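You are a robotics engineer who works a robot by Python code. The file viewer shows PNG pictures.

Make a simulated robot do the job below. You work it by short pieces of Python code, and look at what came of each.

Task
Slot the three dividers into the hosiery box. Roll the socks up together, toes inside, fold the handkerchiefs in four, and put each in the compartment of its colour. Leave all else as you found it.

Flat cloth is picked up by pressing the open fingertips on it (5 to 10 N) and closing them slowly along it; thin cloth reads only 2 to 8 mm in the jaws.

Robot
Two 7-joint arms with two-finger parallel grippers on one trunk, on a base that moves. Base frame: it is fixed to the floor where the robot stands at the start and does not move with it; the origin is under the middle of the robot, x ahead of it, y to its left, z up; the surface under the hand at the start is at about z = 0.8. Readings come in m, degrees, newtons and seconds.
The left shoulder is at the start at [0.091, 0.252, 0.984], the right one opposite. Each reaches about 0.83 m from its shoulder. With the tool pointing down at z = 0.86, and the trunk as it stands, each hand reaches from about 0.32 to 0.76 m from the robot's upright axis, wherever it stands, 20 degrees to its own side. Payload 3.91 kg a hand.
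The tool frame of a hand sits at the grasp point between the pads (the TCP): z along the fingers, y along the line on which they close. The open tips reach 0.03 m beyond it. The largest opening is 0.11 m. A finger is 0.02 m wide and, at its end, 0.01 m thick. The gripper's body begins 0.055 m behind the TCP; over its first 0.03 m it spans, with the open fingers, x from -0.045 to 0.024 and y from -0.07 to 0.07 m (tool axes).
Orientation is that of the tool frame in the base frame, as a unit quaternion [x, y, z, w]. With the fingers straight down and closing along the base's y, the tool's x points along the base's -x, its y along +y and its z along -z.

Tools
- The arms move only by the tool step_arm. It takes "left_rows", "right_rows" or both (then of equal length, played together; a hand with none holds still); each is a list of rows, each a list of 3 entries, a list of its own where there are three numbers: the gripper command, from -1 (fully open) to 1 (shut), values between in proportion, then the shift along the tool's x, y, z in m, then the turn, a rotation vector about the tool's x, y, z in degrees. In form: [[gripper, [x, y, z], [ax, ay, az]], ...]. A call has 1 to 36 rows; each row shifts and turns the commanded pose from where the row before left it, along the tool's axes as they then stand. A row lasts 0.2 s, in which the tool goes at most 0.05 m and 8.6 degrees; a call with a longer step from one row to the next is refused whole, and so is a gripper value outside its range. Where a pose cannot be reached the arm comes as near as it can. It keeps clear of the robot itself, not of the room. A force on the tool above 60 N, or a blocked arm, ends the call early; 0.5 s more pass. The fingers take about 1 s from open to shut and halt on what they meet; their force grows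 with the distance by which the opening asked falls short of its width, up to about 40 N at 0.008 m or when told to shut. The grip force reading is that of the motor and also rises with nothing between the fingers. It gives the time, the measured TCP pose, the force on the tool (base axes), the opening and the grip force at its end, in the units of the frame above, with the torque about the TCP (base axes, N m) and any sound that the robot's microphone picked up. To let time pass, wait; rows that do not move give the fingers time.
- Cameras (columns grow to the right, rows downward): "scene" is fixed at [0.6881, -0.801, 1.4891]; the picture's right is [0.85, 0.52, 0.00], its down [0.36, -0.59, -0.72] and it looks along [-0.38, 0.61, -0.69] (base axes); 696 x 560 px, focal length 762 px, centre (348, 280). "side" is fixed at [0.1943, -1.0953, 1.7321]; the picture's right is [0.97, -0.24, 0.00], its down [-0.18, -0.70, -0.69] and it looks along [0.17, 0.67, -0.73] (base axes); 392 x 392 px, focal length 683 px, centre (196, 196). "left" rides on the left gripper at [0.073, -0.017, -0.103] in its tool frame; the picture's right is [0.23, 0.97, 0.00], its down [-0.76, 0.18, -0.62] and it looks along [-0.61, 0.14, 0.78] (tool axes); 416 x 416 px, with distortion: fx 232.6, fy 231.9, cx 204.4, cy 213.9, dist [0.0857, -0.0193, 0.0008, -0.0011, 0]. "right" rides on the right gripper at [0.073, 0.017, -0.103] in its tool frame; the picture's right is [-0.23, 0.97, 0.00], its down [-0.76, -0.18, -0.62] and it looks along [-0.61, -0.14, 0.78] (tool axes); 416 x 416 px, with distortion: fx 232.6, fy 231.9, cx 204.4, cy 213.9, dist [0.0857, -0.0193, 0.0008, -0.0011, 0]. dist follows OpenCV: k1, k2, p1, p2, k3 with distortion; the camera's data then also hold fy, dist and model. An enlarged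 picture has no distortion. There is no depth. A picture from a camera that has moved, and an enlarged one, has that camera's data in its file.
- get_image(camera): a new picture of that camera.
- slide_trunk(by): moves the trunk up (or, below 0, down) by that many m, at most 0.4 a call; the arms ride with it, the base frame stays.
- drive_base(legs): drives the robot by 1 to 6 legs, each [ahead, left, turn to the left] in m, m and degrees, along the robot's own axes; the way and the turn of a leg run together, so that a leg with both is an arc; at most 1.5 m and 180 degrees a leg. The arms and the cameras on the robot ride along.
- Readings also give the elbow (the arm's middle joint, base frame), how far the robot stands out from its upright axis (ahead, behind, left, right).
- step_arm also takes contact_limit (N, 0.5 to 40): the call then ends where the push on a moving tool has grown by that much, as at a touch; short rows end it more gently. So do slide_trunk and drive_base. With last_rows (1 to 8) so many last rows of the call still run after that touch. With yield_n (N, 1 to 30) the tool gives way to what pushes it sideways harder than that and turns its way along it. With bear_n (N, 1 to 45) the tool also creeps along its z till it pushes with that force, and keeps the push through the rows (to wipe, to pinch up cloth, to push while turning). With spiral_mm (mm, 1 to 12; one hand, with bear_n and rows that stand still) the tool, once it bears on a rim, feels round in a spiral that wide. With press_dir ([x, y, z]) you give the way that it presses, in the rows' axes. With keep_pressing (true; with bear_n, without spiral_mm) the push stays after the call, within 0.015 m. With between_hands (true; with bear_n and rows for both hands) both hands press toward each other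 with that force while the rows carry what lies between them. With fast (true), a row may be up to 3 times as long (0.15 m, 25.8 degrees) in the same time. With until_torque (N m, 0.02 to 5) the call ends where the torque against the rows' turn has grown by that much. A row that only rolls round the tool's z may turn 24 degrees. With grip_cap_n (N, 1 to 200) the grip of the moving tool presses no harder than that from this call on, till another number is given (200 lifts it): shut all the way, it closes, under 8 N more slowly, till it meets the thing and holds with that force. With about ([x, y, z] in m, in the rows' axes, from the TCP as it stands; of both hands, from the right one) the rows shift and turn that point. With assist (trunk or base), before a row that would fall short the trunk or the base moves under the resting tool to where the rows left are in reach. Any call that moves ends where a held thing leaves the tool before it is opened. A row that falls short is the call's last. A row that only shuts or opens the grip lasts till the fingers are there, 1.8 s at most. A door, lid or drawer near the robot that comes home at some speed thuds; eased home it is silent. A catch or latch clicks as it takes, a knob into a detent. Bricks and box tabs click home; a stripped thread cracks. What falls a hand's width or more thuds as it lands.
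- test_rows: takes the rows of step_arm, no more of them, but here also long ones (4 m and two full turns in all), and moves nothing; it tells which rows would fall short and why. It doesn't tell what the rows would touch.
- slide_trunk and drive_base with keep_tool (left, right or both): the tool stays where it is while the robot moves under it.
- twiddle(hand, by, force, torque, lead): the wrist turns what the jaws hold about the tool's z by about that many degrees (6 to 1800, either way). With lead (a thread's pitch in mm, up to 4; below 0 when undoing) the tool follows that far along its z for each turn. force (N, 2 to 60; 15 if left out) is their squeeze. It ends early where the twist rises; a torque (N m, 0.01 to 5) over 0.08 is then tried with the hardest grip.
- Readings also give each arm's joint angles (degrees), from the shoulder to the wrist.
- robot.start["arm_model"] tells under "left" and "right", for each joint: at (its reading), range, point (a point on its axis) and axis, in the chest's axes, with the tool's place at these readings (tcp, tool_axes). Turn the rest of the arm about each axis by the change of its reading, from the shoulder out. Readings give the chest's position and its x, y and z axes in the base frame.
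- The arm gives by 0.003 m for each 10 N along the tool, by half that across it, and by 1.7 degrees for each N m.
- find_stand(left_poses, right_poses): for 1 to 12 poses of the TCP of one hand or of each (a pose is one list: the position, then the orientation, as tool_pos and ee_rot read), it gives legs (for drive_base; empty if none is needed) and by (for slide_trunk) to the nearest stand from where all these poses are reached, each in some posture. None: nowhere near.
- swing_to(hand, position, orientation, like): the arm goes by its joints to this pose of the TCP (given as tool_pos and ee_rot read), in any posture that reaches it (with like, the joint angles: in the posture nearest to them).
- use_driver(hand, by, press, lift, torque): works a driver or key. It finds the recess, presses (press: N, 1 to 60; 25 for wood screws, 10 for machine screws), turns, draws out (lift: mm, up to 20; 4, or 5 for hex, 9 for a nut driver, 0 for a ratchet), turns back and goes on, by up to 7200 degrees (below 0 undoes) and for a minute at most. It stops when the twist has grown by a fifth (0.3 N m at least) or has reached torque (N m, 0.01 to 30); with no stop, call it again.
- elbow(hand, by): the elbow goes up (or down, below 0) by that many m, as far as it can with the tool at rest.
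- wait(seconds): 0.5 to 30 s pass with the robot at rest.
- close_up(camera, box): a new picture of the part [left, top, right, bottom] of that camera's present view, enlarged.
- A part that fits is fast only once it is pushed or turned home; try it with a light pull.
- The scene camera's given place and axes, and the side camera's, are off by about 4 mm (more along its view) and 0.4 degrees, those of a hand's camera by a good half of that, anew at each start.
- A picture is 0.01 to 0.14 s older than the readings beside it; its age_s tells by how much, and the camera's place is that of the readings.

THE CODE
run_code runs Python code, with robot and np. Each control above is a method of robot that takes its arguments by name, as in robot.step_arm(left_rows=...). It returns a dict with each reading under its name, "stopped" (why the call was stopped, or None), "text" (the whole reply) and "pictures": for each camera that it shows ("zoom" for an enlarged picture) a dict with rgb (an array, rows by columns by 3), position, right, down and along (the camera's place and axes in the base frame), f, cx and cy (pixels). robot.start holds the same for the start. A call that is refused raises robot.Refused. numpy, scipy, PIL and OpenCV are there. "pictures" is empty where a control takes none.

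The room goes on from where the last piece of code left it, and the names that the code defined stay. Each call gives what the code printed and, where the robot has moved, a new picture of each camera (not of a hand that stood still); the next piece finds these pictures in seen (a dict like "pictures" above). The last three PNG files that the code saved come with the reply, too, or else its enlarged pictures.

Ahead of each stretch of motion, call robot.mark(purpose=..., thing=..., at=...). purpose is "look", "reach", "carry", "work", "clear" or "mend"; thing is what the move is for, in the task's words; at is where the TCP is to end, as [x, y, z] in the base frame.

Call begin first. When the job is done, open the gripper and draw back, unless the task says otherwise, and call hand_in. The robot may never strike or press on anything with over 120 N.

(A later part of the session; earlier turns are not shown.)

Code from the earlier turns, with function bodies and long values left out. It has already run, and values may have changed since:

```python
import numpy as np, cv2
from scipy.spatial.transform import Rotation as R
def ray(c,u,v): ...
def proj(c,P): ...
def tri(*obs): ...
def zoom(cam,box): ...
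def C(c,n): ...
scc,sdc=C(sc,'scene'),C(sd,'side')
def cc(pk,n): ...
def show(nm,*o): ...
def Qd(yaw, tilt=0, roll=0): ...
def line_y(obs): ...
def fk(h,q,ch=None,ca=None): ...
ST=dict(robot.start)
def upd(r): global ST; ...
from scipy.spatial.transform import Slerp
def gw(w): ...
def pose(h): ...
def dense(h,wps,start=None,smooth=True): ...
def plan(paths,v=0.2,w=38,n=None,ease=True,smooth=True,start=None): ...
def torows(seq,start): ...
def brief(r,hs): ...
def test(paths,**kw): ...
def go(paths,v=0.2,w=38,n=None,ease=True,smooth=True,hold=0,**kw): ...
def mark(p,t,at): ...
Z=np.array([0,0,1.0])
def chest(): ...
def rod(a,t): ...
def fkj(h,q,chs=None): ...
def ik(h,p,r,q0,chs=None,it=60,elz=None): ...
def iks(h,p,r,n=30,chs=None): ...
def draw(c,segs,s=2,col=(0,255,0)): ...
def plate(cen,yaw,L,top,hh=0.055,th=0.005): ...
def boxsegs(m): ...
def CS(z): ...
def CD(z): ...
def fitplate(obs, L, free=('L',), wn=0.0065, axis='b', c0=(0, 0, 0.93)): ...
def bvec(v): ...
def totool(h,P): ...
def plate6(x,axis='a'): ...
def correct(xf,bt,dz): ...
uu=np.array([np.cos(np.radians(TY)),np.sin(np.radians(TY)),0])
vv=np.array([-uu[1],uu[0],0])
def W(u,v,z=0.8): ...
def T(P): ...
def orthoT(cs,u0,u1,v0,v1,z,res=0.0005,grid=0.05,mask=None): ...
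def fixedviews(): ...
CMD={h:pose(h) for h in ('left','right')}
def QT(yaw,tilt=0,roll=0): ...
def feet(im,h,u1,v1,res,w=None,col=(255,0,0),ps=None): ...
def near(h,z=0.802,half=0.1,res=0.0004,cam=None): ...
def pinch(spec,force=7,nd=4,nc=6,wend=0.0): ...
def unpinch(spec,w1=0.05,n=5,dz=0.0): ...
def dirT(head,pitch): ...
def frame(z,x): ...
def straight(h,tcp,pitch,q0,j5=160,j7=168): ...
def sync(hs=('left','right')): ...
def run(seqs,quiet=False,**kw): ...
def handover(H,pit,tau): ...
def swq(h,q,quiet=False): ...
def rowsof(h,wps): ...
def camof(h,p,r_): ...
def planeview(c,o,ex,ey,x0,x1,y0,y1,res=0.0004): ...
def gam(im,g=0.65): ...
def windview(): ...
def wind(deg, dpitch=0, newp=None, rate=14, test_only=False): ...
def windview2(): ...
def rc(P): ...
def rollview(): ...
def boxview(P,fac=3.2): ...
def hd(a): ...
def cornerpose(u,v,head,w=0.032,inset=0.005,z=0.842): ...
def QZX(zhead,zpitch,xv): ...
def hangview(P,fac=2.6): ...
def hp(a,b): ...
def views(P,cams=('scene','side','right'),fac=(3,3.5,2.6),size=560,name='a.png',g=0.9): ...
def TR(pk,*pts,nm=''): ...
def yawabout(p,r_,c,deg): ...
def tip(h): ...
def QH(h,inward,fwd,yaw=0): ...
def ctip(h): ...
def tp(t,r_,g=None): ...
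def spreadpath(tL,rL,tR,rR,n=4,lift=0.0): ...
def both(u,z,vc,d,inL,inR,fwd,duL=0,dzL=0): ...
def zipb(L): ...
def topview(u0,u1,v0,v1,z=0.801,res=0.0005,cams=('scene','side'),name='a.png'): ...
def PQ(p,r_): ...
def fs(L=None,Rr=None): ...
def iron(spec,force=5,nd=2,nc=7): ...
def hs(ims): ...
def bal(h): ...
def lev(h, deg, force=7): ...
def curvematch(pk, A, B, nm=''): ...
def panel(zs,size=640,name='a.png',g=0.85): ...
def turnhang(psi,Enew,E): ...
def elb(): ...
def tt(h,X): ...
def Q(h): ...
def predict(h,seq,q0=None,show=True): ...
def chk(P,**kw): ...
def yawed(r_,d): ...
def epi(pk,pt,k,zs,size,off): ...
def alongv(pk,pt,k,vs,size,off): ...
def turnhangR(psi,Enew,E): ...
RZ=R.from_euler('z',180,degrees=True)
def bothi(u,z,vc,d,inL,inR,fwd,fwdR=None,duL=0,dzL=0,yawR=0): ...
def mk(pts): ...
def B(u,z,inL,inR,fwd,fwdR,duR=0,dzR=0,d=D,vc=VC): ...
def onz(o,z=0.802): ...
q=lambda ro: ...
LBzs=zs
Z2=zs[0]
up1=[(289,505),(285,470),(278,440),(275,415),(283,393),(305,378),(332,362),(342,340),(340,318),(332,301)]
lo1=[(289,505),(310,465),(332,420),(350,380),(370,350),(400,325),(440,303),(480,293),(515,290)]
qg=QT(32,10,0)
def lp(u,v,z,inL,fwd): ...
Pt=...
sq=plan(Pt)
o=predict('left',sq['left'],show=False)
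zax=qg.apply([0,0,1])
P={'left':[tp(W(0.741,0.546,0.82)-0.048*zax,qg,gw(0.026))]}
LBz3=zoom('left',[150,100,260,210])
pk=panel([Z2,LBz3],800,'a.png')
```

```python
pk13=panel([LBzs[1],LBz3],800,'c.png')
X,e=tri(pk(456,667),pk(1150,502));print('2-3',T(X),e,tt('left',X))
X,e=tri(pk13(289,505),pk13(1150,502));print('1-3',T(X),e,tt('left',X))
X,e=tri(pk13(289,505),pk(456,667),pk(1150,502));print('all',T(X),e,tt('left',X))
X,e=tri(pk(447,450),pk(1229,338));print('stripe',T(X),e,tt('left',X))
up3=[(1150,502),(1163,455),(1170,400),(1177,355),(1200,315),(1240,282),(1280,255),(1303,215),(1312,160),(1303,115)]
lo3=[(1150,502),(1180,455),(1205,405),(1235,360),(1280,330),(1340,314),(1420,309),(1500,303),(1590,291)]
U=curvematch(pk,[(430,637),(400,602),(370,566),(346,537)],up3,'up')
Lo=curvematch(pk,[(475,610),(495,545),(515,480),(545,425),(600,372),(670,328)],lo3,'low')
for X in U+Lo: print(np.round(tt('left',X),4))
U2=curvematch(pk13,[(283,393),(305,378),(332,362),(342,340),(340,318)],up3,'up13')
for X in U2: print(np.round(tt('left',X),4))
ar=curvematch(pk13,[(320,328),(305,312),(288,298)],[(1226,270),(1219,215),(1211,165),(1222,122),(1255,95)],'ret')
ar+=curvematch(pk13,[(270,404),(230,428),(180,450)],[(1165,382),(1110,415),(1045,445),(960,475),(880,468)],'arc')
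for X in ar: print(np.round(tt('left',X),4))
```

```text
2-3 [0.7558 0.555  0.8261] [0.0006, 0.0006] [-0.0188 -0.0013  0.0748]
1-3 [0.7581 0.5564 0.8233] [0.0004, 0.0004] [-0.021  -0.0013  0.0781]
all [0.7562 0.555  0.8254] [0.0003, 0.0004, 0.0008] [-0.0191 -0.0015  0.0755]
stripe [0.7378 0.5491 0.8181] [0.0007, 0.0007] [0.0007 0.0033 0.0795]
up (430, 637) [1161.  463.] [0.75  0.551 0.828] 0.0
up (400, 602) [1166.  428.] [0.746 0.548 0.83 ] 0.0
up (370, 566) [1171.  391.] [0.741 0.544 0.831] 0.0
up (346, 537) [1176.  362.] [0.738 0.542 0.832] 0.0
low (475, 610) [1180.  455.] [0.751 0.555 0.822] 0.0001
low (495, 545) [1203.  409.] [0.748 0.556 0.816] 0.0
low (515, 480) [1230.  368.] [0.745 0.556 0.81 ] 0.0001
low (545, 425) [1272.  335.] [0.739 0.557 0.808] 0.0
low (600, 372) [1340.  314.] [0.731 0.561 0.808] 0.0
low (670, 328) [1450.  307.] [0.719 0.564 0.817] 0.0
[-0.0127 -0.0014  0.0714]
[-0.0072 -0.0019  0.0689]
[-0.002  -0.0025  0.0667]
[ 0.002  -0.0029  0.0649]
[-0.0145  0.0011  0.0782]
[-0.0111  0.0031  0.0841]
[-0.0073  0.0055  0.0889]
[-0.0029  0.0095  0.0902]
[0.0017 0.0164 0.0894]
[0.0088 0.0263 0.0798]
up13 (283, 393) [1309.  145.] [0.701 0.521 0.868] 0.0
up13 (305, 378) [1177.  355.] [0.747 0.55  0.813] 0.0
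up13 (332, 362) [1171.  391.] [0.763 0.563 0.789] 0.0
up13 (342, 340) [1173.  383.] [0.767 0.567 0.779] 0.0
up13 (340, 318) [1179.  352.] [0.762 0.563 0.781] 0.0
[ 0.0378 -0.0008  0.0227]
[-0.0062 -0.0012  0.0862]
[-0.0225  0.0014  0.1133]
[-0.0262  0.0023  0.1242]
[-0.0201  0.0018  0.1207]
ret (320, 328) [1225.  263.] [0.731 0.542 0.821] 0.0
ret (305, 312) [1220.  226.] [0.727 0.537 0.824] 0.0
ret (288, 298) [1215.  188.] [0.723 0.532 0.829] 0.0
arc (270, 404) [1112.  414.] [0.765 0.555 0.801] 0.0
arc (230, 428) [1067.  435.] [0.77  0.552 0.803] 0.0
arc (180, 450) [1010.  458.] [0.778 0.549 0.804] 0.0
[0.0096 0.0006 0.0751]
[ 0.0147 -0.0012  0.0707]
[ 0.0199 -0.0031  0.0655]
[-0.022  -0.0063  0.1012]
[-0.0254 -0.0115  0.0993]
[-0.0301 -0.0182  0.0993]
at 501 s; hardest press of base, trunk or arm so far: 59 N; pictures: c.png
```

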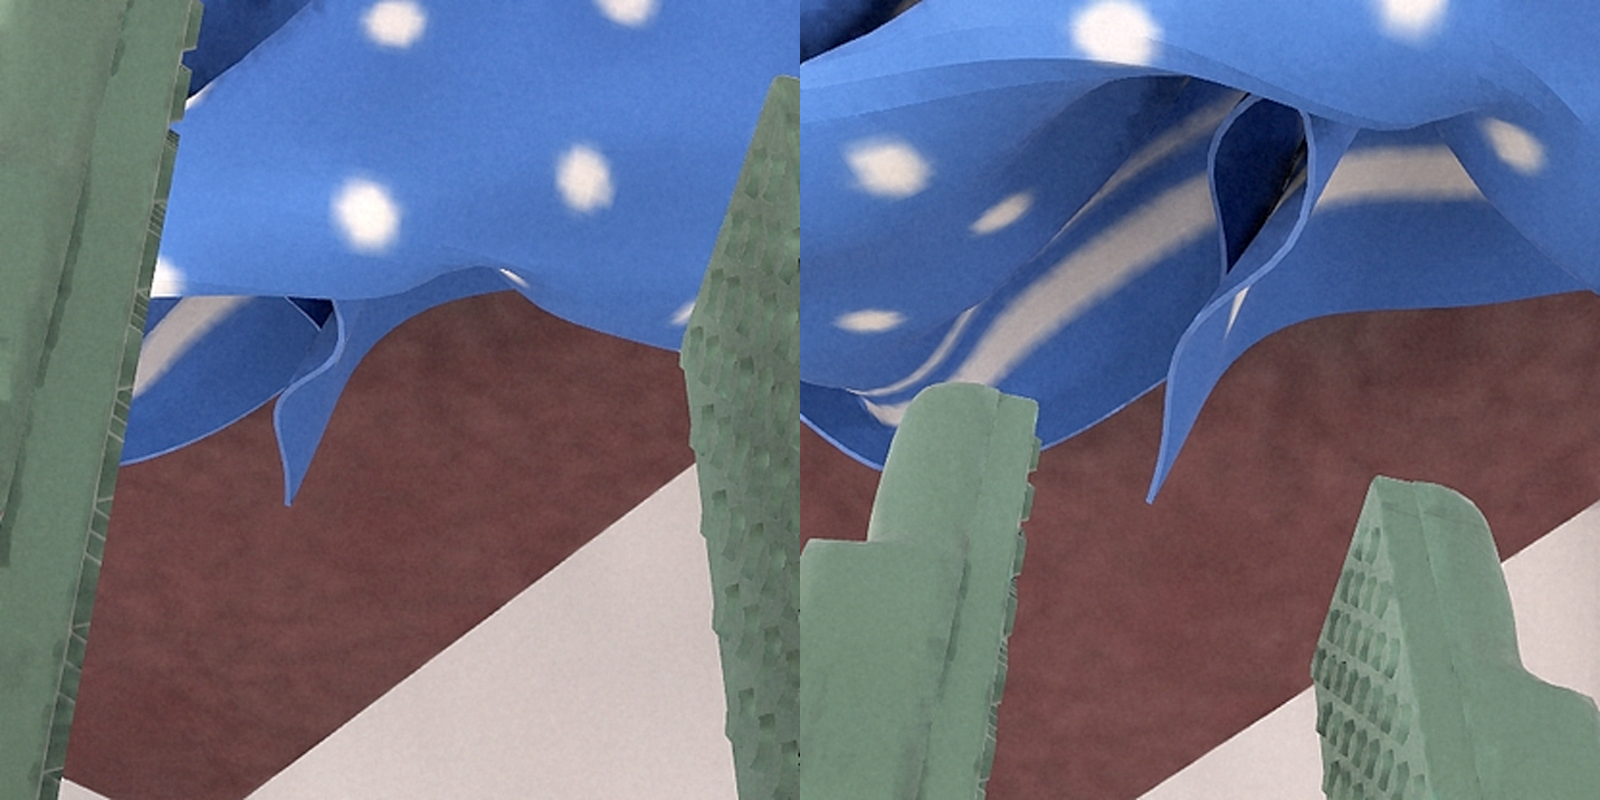

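```python
st=curvematch(pk13,[(225,305),(200,325),(170,352)],[(1205,195),(1140,225),(1080,265),(1020,320),(975,370)],'stripe')
for X in st: print(tt('left',X))
p,r_=pose('left');tgt=p+r_.apply([-0.0055,0.0,0.0805]);print(T(tgt))
mark('reach','blue handkerchief',tgt-r_.apply([0,0,0.03]))
mid=p+r_.apply([-0.0055,0.0,0.055])
r=go({'left':[tp(mid,qg,gw(0.021)),tp(tgt,qg,gw(0.02))]},v=0.05)
LBz4=zoom('left',[150,100,260,210])
pk=panel([LBz3,LBz4],800,'a.png')
```

```text
stripe (225, 305) [1105.  248.] [0.743 0.535 0.812] 0.0
stripe (200, 325) [1072.  272.] [0.748 0.534 0.813] 0.0
stripe (170, 352) [1030.  311.] [0.756 0.534 0.811] 0.0
[ 0.0046 -0.0118  0.085 ]
[ 0.0012 -0.0148  0.085 ]
[-0.0055 -0.0188  0.0878]
[0.7448 0.5497 0.8182]
t=502.7 stopped=None
  left pos [0.8137 0.4301 0.8474] F [0.6 0.  0.6] T [0.01 0.09 0.02] w 0.0215 gf 0.1 q [103  38 -78  30  77 -74  24]
  left joints allow a turn about the tool's z of: [190.0, -150.0] | hardest press of base, trunk or arm so far: 59 N | stops so far: 1
at 503 s; hardest press of base, trunk or arm so far: 59 N; pictures: scene, left, side, a.png
```

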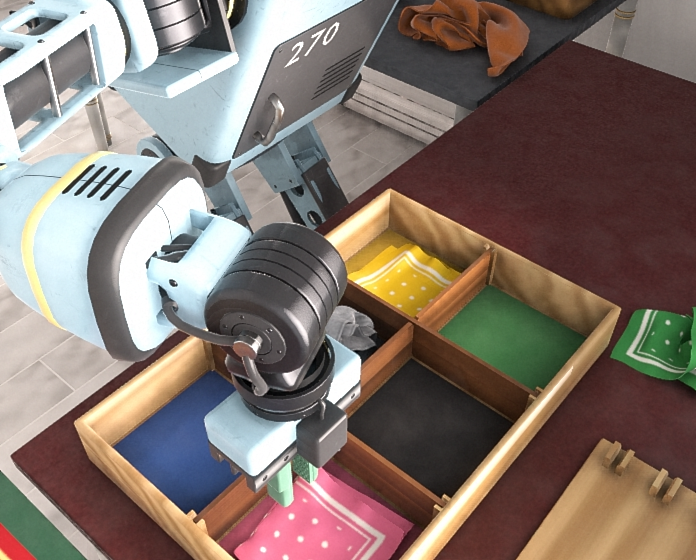

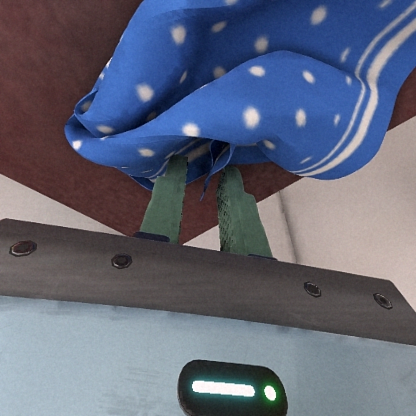

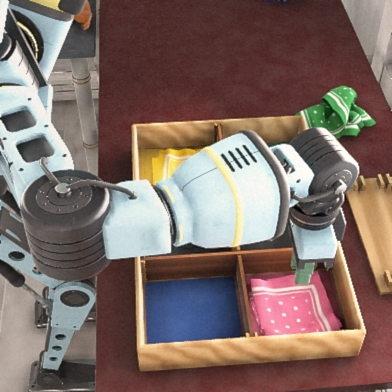

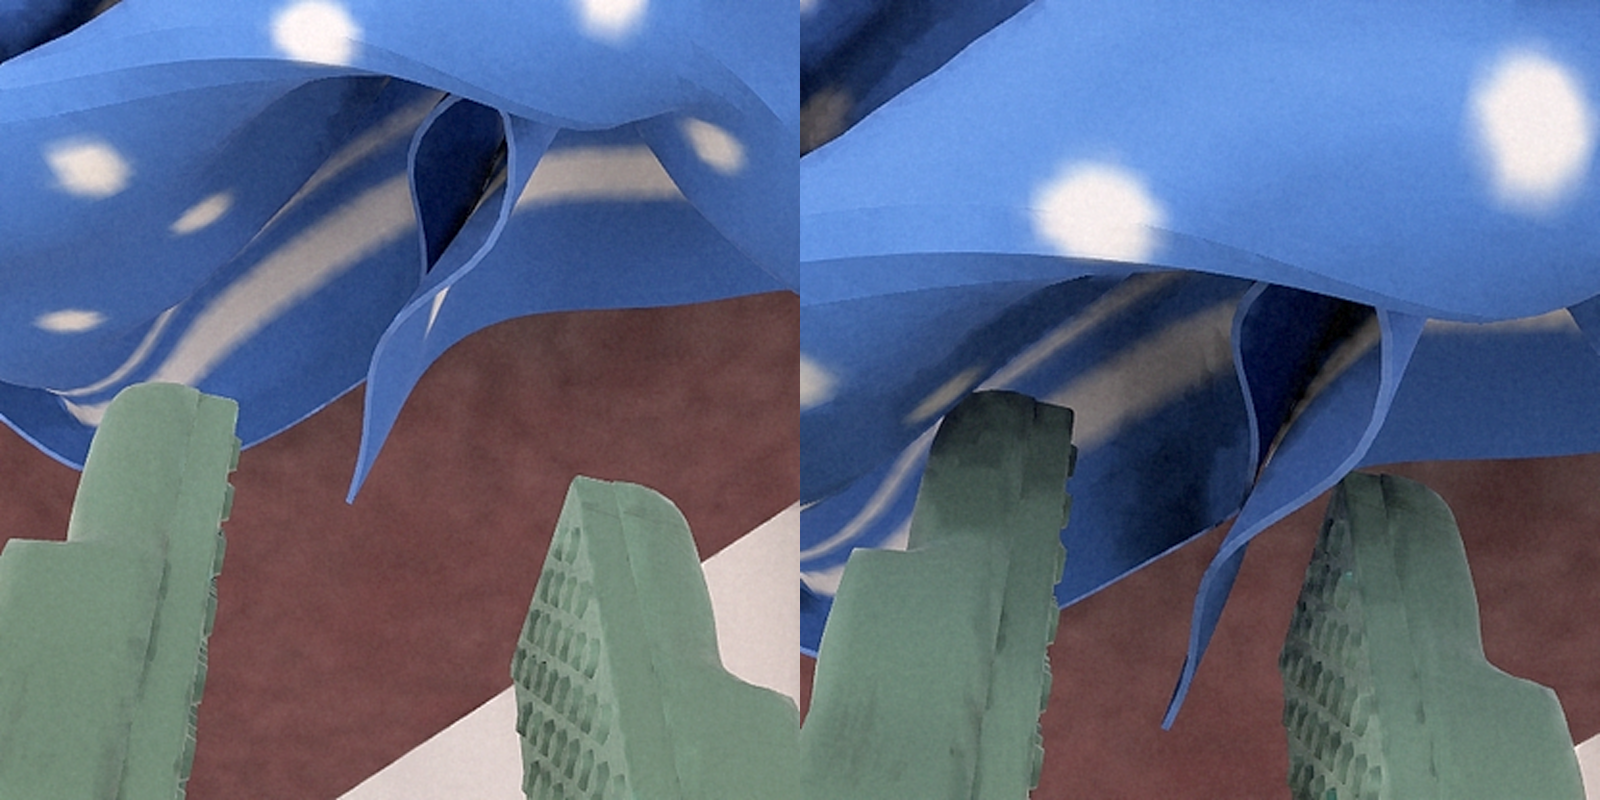

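```python
X,e=tri(pk(350,502),pk(1166,729));print('tip',tt('left',X),e)
for a,b,nm in [((376,358),(1208,575),'bend'),((484,252),(1358,458),'bend2'),((411,168),(1236,335),'ret bend'),((424,255),(1255,450),'ret bend2'),((312,32),(1098,218),'dot')]:
    X,e=tri(pk(*a),pk(*b));print(nm,tt('left',X),e)
ar=curvematch(pk,[(360,384),(310,415),(255,442)],[(1240,512),(1180,545),(1120,577),(1060,607),(1000,635)],'arc')
for X in ar: print(tt('left',X))
```

```text
tip [-0.0085 -0.0015  0.0137] [0.0009, 0.0009]
bend [ 0.0135 -0.0033  0.0013] [0.0011, 0.0011]
bend2 [ 0.0298  0.0022 -0.0105] [0.0009, 0.0009]
ret bend [ 0.0312 -0.0049  0.0011] [0.0003, 0.0003]
ret bend2 [ 0.0244 -0.002  -0.0003] [0.0004, 0.0004]
dot [ 0.0488 -0.0159 -0.0341] [0.0006, 0.0006]
arc (360, 384) [1158.  557.] [0.751 0.551 0.812] 0.0
arc (310, 415) [1095.  590.] [0.76  0.551 0.81 ] 0.0
arc (255, 442) [1025.  623.] [0.767 0.548 0.812] 0.0
[-0.0053 -0.0024  0.0368]
[-0.0122 -0.0072  0.0404]
[-0.0163 -0.0132  0.0385]
at 503 s; hardest press of base, trunk or arm so far: 59 N; pictures: none, as the robot has not moved
```

```python
mark('reach','blue handkerchief',CMD['left'][0])
p,r_=CMD['left'];p2=p+r_.apply([-0.003,-0.001,-0.002])
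r=run({'left':[(p2,r_,gw(0.014)),(p2+r_.apply([0,0,1e-4]),r_,1.0),(p2,r_,1.0),(p2,r_,1.0)]})
LBz5=zoom('left',[150,100,260,210])
pk=panel([LBz4,LBz5],800,'a.png')
```

```text
t=503.8 stopped=None
  left pos [0.8168 0.4308 0.85  ] F [0.6 0.  0.6] T [-0.02  0.1   0.02] w 0.0018 gf 40.6 q [104  37 -78  27  77 -74  23]
  left joints allow a turn about the tool's z of: [190.0, -150.0] | hardest press of base, trunk or arm so far: 59 N | stops so far: 1
at 504 s; hardest press of base, trunk or arm so far: 59 N; pictures: scene, left, side, a.png
```

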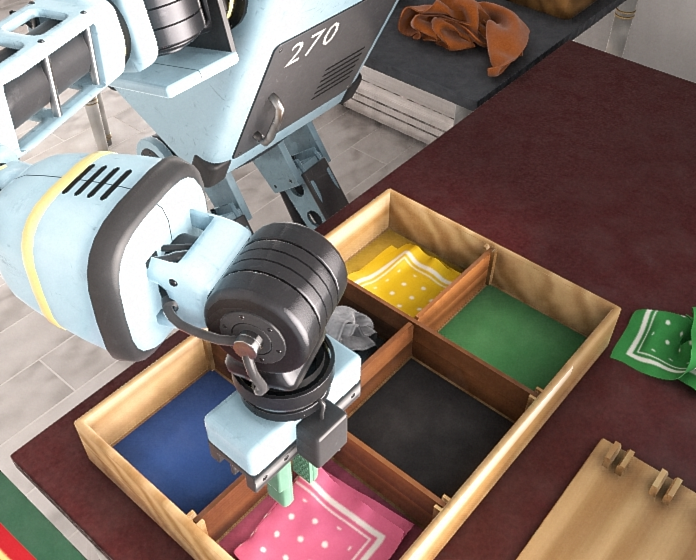

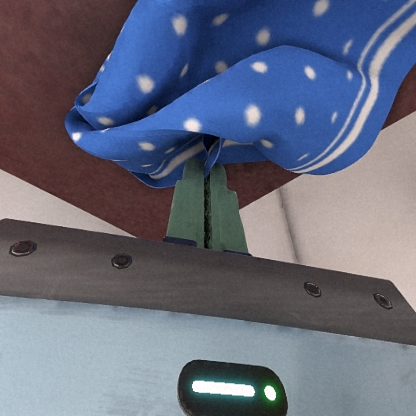

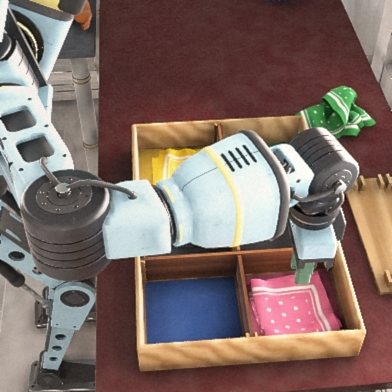

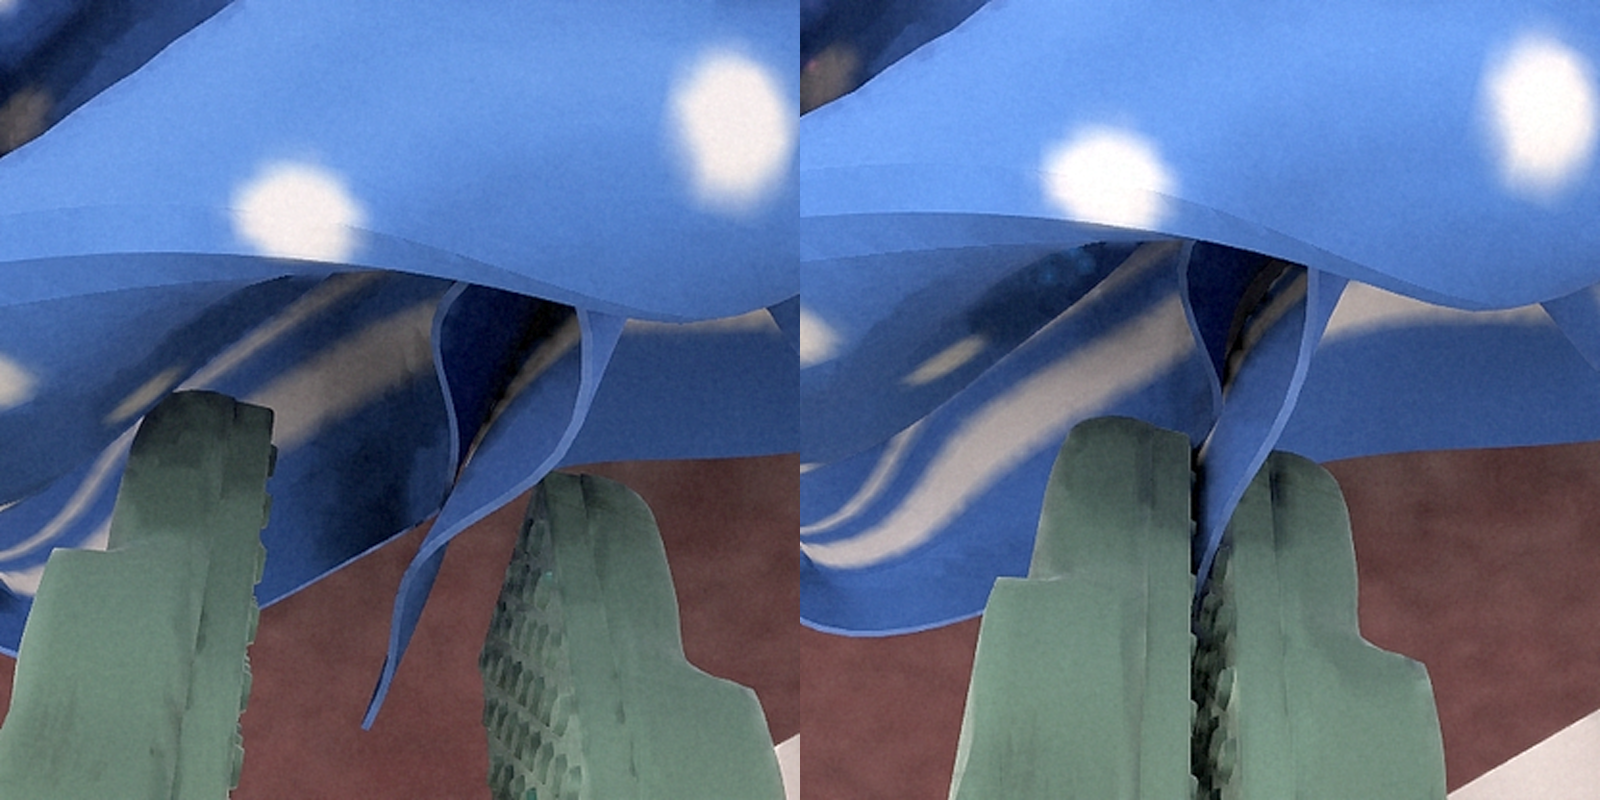

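```python
qhang=QH('left',-10,0)*RZ
PL=[tp(W(0.735,0.535,0.90),QT(36,12,0),1),tp(W(0.68,0.44,1.04),QT(55,14,0),1),tp(W(0.60,0.31,1.16),QT(76,16,0),1),tp(W(0.55,0.23,1.20),QT(90,20,0),1)]
qw=QZX(88,-18,-Z)
sl=Slerp([0,1],R.concatenate([CMD['right'][1],qw]))
PR=[tp(W(0.555,-0.43,0.97),sl(0.15),gw(0.02)),tp(W(0.55,-0.29,1.02),sl(0.45),gw(0.03)),tp(W(0.55,-0.12,1.03),sl(0.78),gw(0.035)),tp(W(0.55,0.02,1.02),qw,gw(0.035))]
P={'left':PL,'right':PR}
print(chk(P,v=0.16,w=32))
sq=plan(P,v=0.16,w=32)
for h in sq:
    o=predict(h,sq[h],show=False)
    for x in o[::3]: print(h,np.round(x[0]),np.round(x[2],3),round(x[1],4))
```

```text
left min elbow z 1.084 end elbow [0.365 0.396 1.353] end q [ 162.   27. -108.   88.  118. -113.  144.] max err 0.0001 min|j6| 75
right min elbow z 1.093 end elbow [ 0.388 -0.456  1.093] end q [106.  47. -85. 113. 132. -28. -54.] max err 0.0001 min|j6| 28
every row is in reach
True
left [104.  39. -78.  32.  77. -75.  26.] [0.415 0.458 1.084] 0.0
left [110.  48. -79.  53.  74. -84.  42.] [0.387 0.499 1.116] 0.0
left [117.  51. -78.  69.  74. -96.  63.] [0.375 0.512 1.143] 0.0
left [ 122.   50.  -76.   80.   76. -108.   83.] [0.379 0.506 1.168] 0.0
left [ 137.   46.  -87.   86.   88. -113.  105.] [0.38  0.488 1.227] 0.0
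left [ 151.   38.  -99.   88.  103. -113.  124.] [0.375 0.456 1.292] 0.0
left [ 160.   30. -106.   88.  114. -113.  139.] [0.368 0.413 1.34 ] 0.0
right [ 131.   76. -104.   96.   95.  -88.   19.] [ 0.251 -0.548  1.157] 0.0001
right [ 133.   80. -100.  103.  101.  -83.   11.] [ 0.228 -0.555  1.157] 0.0
right [134.  81. -97. 111. 108. -75.   5.] [ 0.221 -0.557  1.157] 0.0
right [131.  80. -96. 117. 114. -63.  -3.] [ 0.228 -0.555  1.156] 0.0
right [127.  76. -96. 121. 119. -49. -15.] [ 0.255 -0.547  1.154] 0.0
right [120.  67. -93. 121. 126. -37. -30.] [ 0.303 -0.526  1.145] 0.0
right [110.  53. -88. 116. 131. -29. -47.] [ 0.366 -0.481  1.113] 0.0
at 504 s; hardest press of base, trunk or arm so far: 59 N; pictures: scene, side
```

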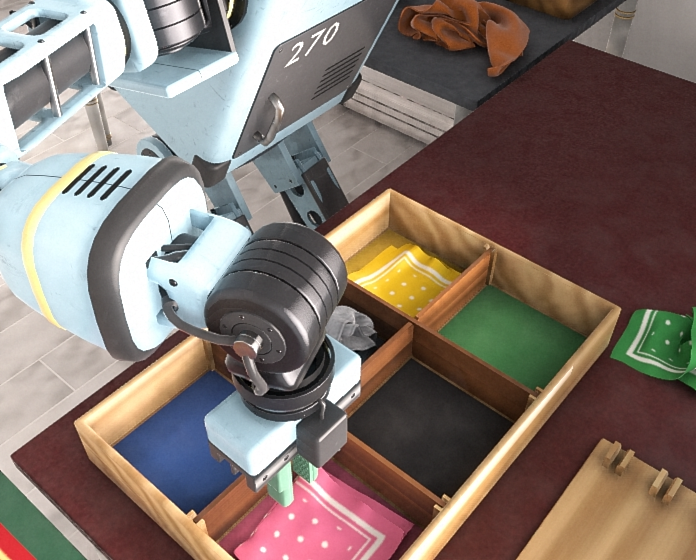

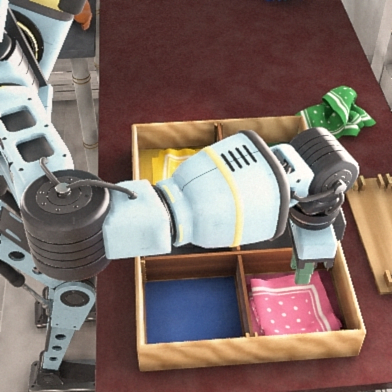

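```python
qhang=QH('left',-10,30)*RZ
sL=Slerp([0,1],R.concatenate([CMD['left'][1],qhang]))
PL=[tp(W(0.735,0.535,0.90),sL(0.1),1),tp(W(0.68,0.44,1.04),sL(0.45),1),tp(W(0.605,0.31,1.155),sL(0.8),1),tp(W(0.56,0.23,1.19),qhang,1)]
P={'left':PL,'right':PR}
ok=chk(P,v=0.15,w=32)
sq=plan(P,v=0.15,w=32)
for x in predict('left',sq['left'],show=False)[::3]: print(np.round(x[0]),np.round(x[2],3),round(x[1],4))
if ok:
    mark('carry','blue handkerchief',PL[-1][0])
    r=go(P,v=0.15,w=32);elb()
    pk=views(W(0.56,0.22,1.02),cams=('scene','side','right'),fac=(2.0,2.2,1.3),size=660)
```

```text
left min elbow z 1.084 end elbow [0.386 0.468 1.256] end q [ 141.   41.  -73.  114.   88. -113.  162.] max err 0.0001 min|j6| 75
right min elbow z 1.093 end elbow [ 0.388 -0.456  1.093] end q [106.  47. -85. 113. 132. -29. -54.] max err 0.0001 min|j6| 29
every row is in reach
[104.  39. -78.  32.  77. -75.  26.] [0.415 0.458 1.084] 0.0
[109.  49. -77.  53.  76. -82.  42.] [0.383 0.503 1.112] 0.0
[113.  56. -75.  73.  76. -88.  65.] [0.354 0.53  1.133] 0.0
[118.  58. -72.  89.  77. -95.  87.] [0.341 0.54  1.151] 0.0
[ 123.   57.  -69.  100.   78. -102.  108.] [0.347 0.534 1.171] 0.0
[ 128.   51.  -67.  108.   81. -110.  130.] [0.366 0.514 1.195] 0.0
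[ 135.   45.  -69.  112.   85. -113.  149.] [0.38  0.488 1.228] 0.0
[ 141.   41.  -73.  114.   88. -113.  162.] [0.386 0.468 1.256] 0.0
t=508.7 stopped=None
  left pos [0.5728 0.1389 1.2146] F [ 0.5 -0.1  0.6] T [ 0.03  0.13 -0.01] w 0.0018 gf 39.9 q [ 149   42  -84  114   92 -106  162]
  right pos [ 0.5419 -0.0901  1.0296] F [1.2 1.1 1.2] T [-0.19  0.08  0.11] w 0.0358 gf 0.0 q [106  47 -85 113 131 -28 -53]
  left joints allow a turn about the tool's z of: [330.0, -10.0] | right joints allow a turn about the tool's z of: [250.0, -130.0] | hardest press of base, trunk or arm so far: 59 N | stops so far: 1
elbows [0.365 0.471 1.286] [ 0.387 -0.455  1.093]
at 510 s; hardest press of base, trunk or arm so far: 59 N; pictures: scene, right, left, side, a.png
```

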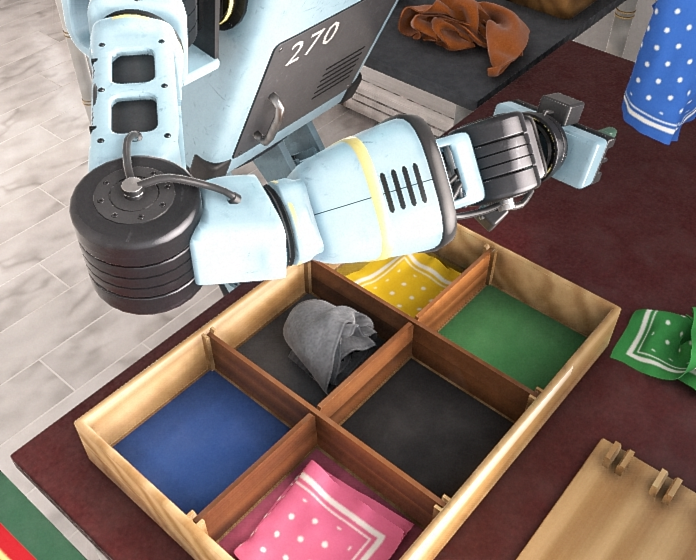

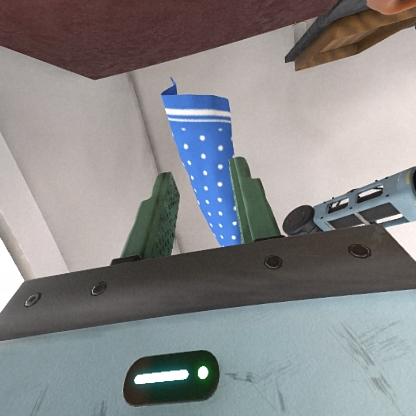

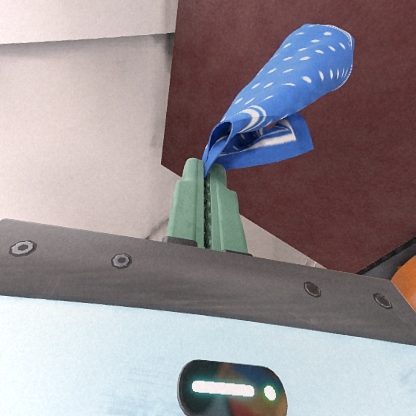

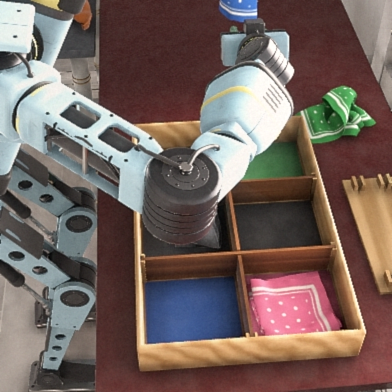

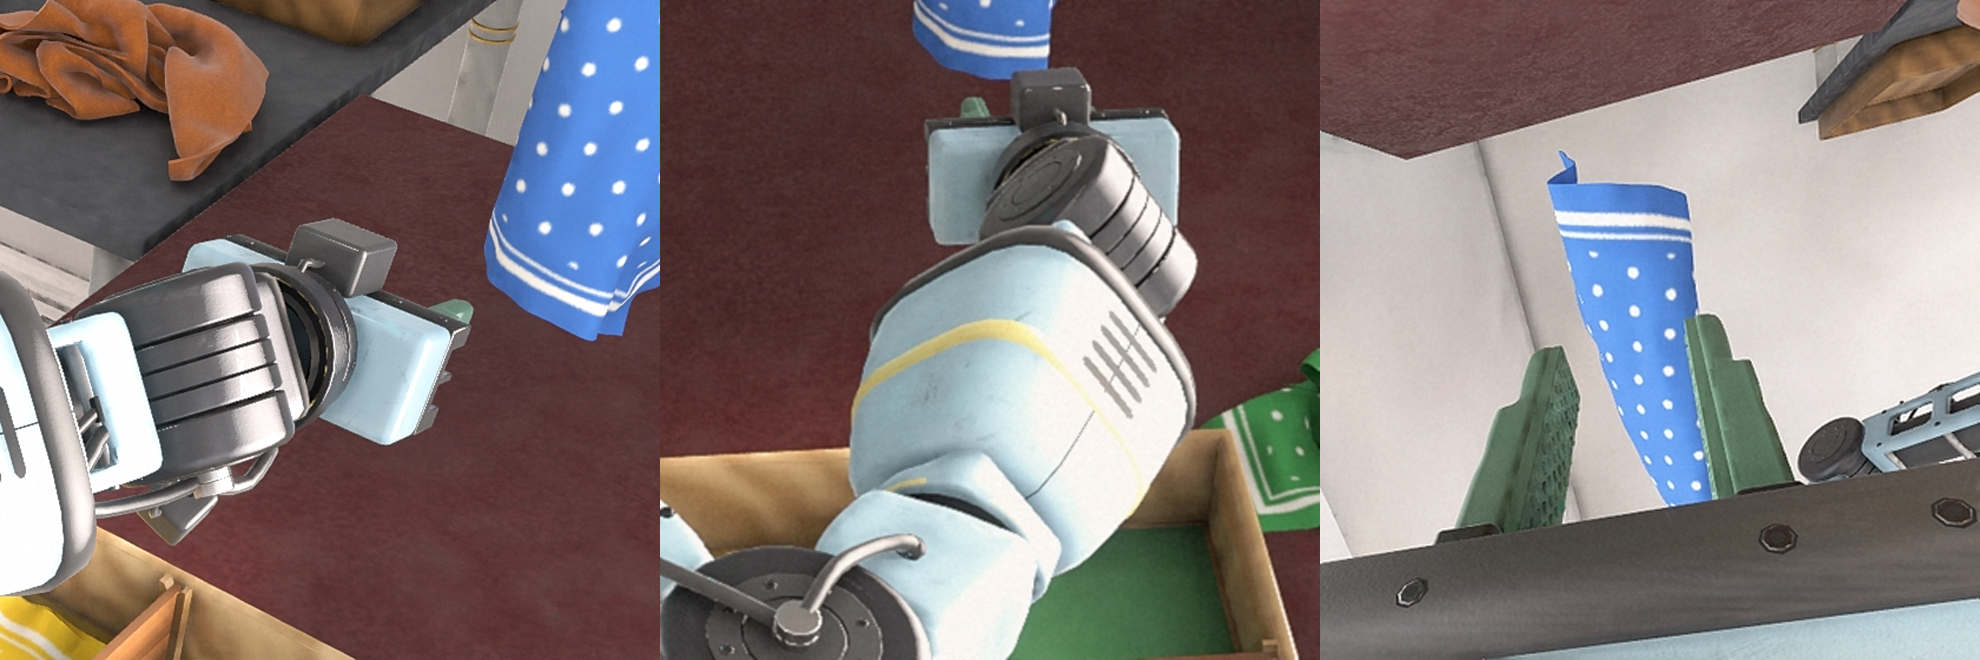

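```python
zs=[zoom('left',[175,10,365,200]),CS(zoom('scene',[596,0,696,160])),zoom('right',[140,60,260,180])]
pk=panel(zs,740,'a.png')
print(T(tip('left')),T(zs[0]['position']),T(zs[2]['position']))
```

```text
[0.5603 0.2283 1.189 ] [0.5173 0.1337 1.2991] [ 0.5269 -0.1281  0.9906]
at 511 s; hardest press of base, trunk or arm so far: 59 N; pictures: none, as the robot has not moved
```

View a.png

```text
The path a.png is not an absolute path, it should start with `/`. Maybe you meant /a.png?
```

```python
pk=panel(zs[:2],900,'a.png');pkr=panel(zs[1:],800,'b.png')
```

```text
at 511 s; hardest press of base, trunk or arm so far: 59 N; pictures: b.png
```

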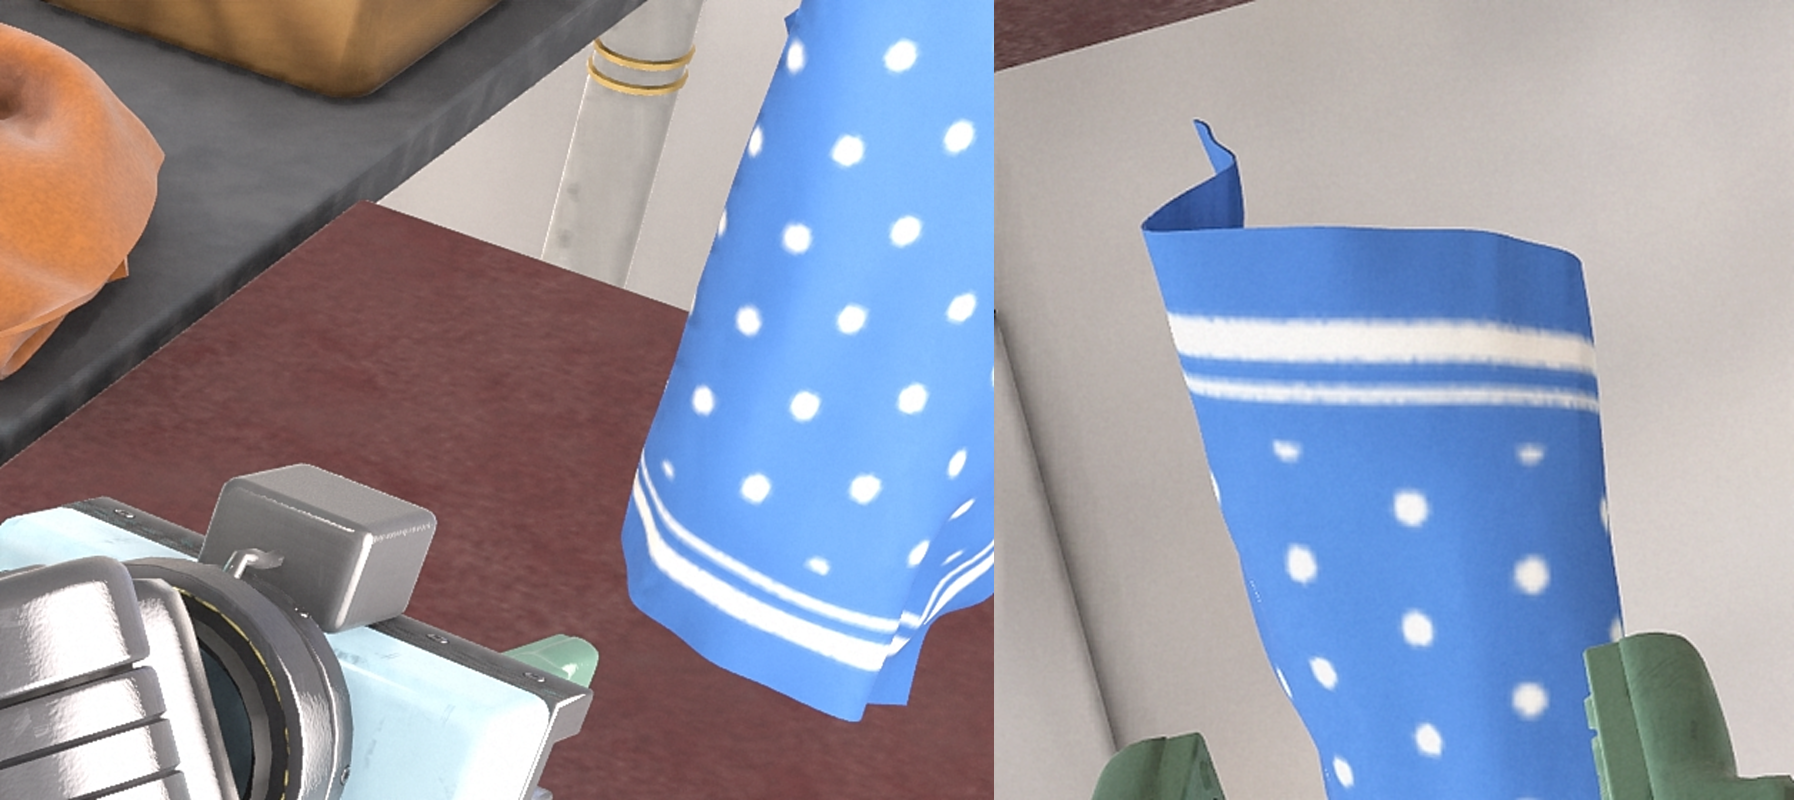

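```python
pk=panel([zs[0],zoom('left',[190,95,325,200])],900,'a.png')
```

```text
at 511 s; hardest press of base, trunk or arm so far: 59 N; pictures: a.png
```

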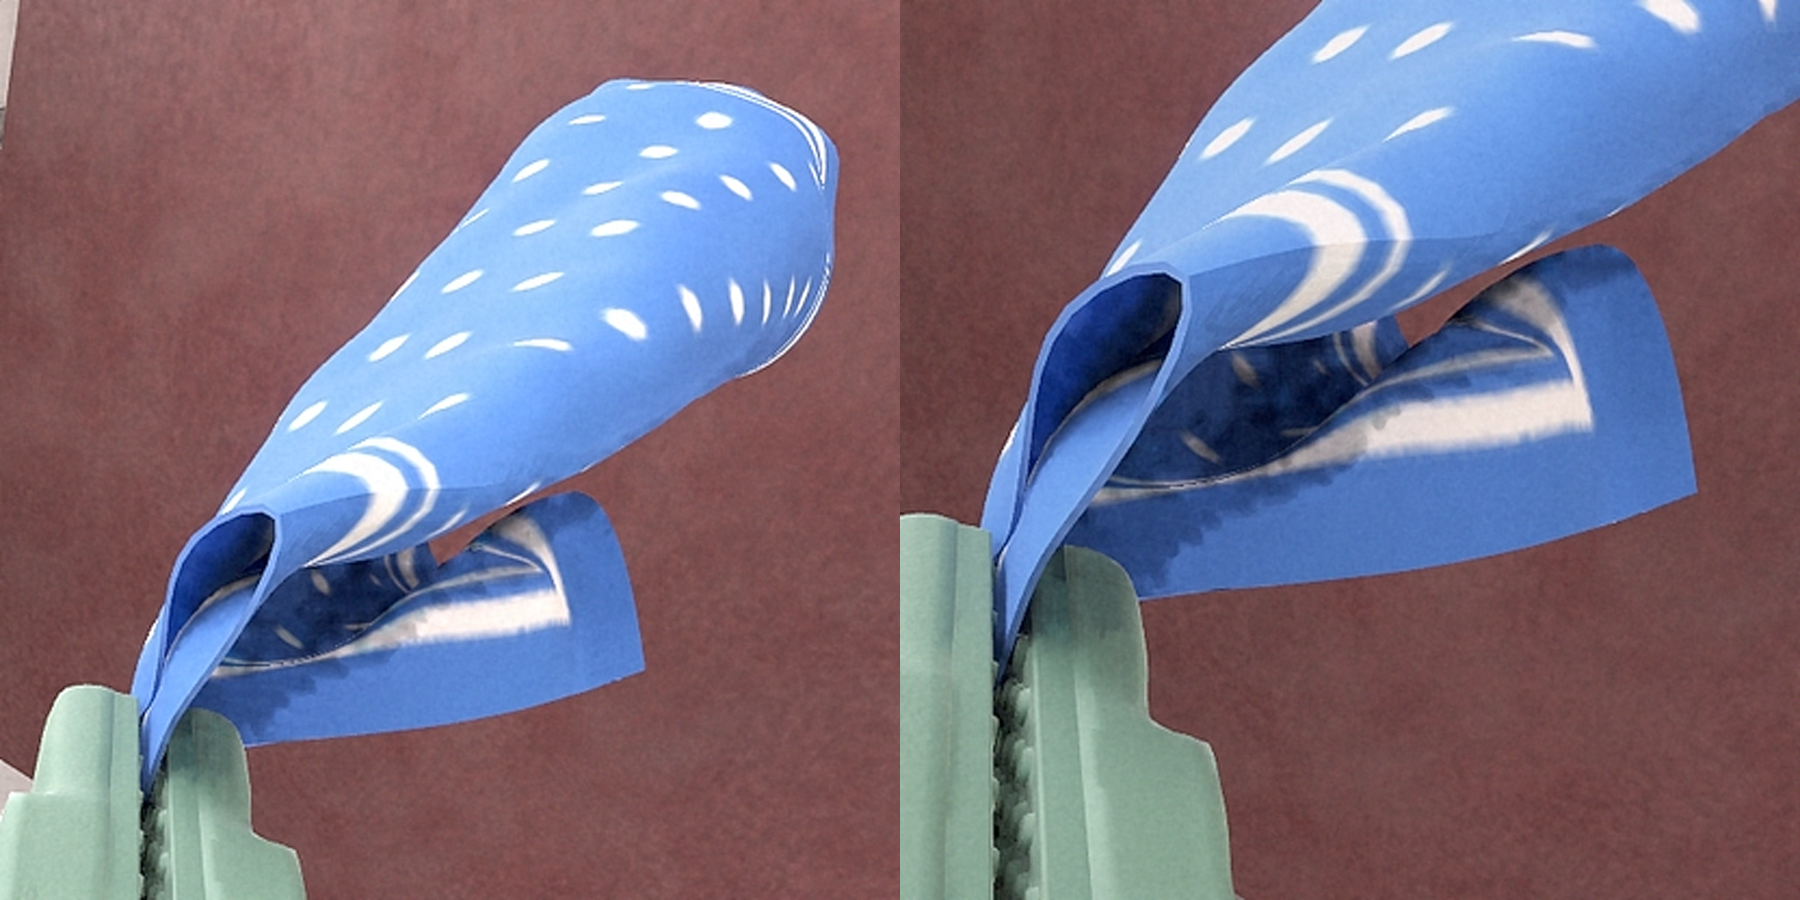

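```python
for a,b,nm in [(pk(1697,492),pkr(785,15),'C_low?'),(pkr(907,703),pkr(1197,120),'tip'),(pkr(857,720),pkr(1143,229),'hem fold'),(pkr(630,595),pkr(1580,260),'hem left'),(pk(607,82),pkr(1143,229),'hem fold L'),(pk(838,160),pkr(1580,260),'hem left L')]:
    X,e=tri(a,b);print(nm,np.round(T(X),3),e,'dist',np.linalg.norm(X-tip('left')).round(3))
p,d=ray(*pk(1697,492))
for s in np.arange(0.25,0.42,0.02): X=p+s*d;print(np.round(T(X),3),np.linalg.norm(X-tip('left')).round(3))
```

```text
C_low? [0.512 0.235 1.079] [0.0009, 0.0009] dist 0.121
tip [0.597 0.224 0.922] [0.0014, 0.0014] dist 0.27
hem fold [0.599 0.168 0.947] [0.0013, 0.0013] dist 0.253
hem left [0.532 0.162 0.965] [0.006, 0.006] dist 0.236
hem fold L [0.598 0.173 0.944] [0.0034, 0.0034] dist 0.254
hem left L [0.532 0.169 0.968] [0.0044, 0.0044] dist 0.231
[0.512 0.239 1.072] 0.127
[0.512 0.247 1.054] 0.145
[0.512 0.255 1.036] 0.163
[0.511 0.264 1.018] 0.182
[0.511 0.272 1.   ] 0.201
[0.51  0.28  0.981] 0.22
[0.51  0.289 0.963] 0.239
[0.51  0.297 0.945] 0.258
[0.509 0.306 0.927] 0.278
at 511 s; hardest press of base, trunk or arm so far: 59 N; pictures: none, as the robot has not moved
```

```python
def QLyaw(xhead,lean):
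    # lean: vector added to straight down; x heads to xhead
    return frame(-Z+lean,hd(xhead))
qh2=QH('left',28,-5)
PL=[tp(W(0.545,0.222,1.175),QLyaw(215,0.42*uu-0.08*vv),1),tp(W(0.525,0.21,1.155),QLyaw(152,0.18*uu-0.33*vv),1),tp(W(0.51,0.20,1.14),qh2,1)]
P={'left':PL}
ok=chk(P,v=0.1,w=40)
sq=plan(P,v=0.1,w=40)
for x in predict('left',sq['left'],show=False)[::3]: print(np.round(x[0]),np.round(x[2],3),round(x[1],4))
print(proj(scc,[W(0.558,0.193,1.03),W(0.51,0.2,1.14)]))
if ok:
    mark('mend','blue handkerchief',PL[-1][0])
    r=go(P,v=0.1,w=40);elb()
    zs=[CS(zoom('scene',[576,0,696,170])),zoom('right',[130,60,290,260]),zoom('left',[100,0,330,230])]
    pk=panel(zs,600,'a.png')
```

```text
left min elbow z 1.174 end elbow [0.369 0.515 1.174] end q [122.  51. -62. 106. 122. -97. -23.] max err 0.0002 min|j6| 94
every row is in reach
[ 149.   42.  -84.  114.   92. -105.  159.] [0.365 0.474 1.284] 0.0002
[ 147.   46.  -81.  115.   95. -102.  137.] [0.358 0.489 1.271] 0.0
[144.  48. -78. 115.  99. -99. 113.] [0.355 0.5   1.258] 0.0
[141.  50. -75. 115. 103. -96.  89.] [0.352 0.51  1.243] 0.0
[137.  52. -73. 114. 107. -95.  65.] [0.351 0.517 1.227] 0.0
[134.  52. -70. 111. 112. -95.  41.] [0.356 0.516 1.215] 0.0
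[129.  53. -67. 111. 115. -94.  17.] [0.356 0.521 1.198] 0.0
[125.  53. -63. 109. 119. -95.  -7.] [0.361 0.52  1.183] 0.0
[122.  51. -62. 106. 122. -97. -23.] [0.369 0.515 1.174] 0.0001
[[665.1439  65.0203]
 [655.7837 -39.3534]]
t=516.6 stopped=None
  left pos [0.5395 0.1354 1.1659] F [1.  0.3 0.3] T [ 0.    0.11 -0.01] w 0.0018 gf 40.3 q [121  51 -60 106 121 -98 -23]
  left joints allow a turn about the tool's z of: [150.0, -210.0] | hardest press of base, trunk or arm so far: 59 N | stops so far: 1
elbows [0.37  0.514 1.171] [ 0.387 -0.456  1.093]
at 518 s; hardest press of base, trunk or arm so far: 59 N; pictures: scene, left, side, a.png
```

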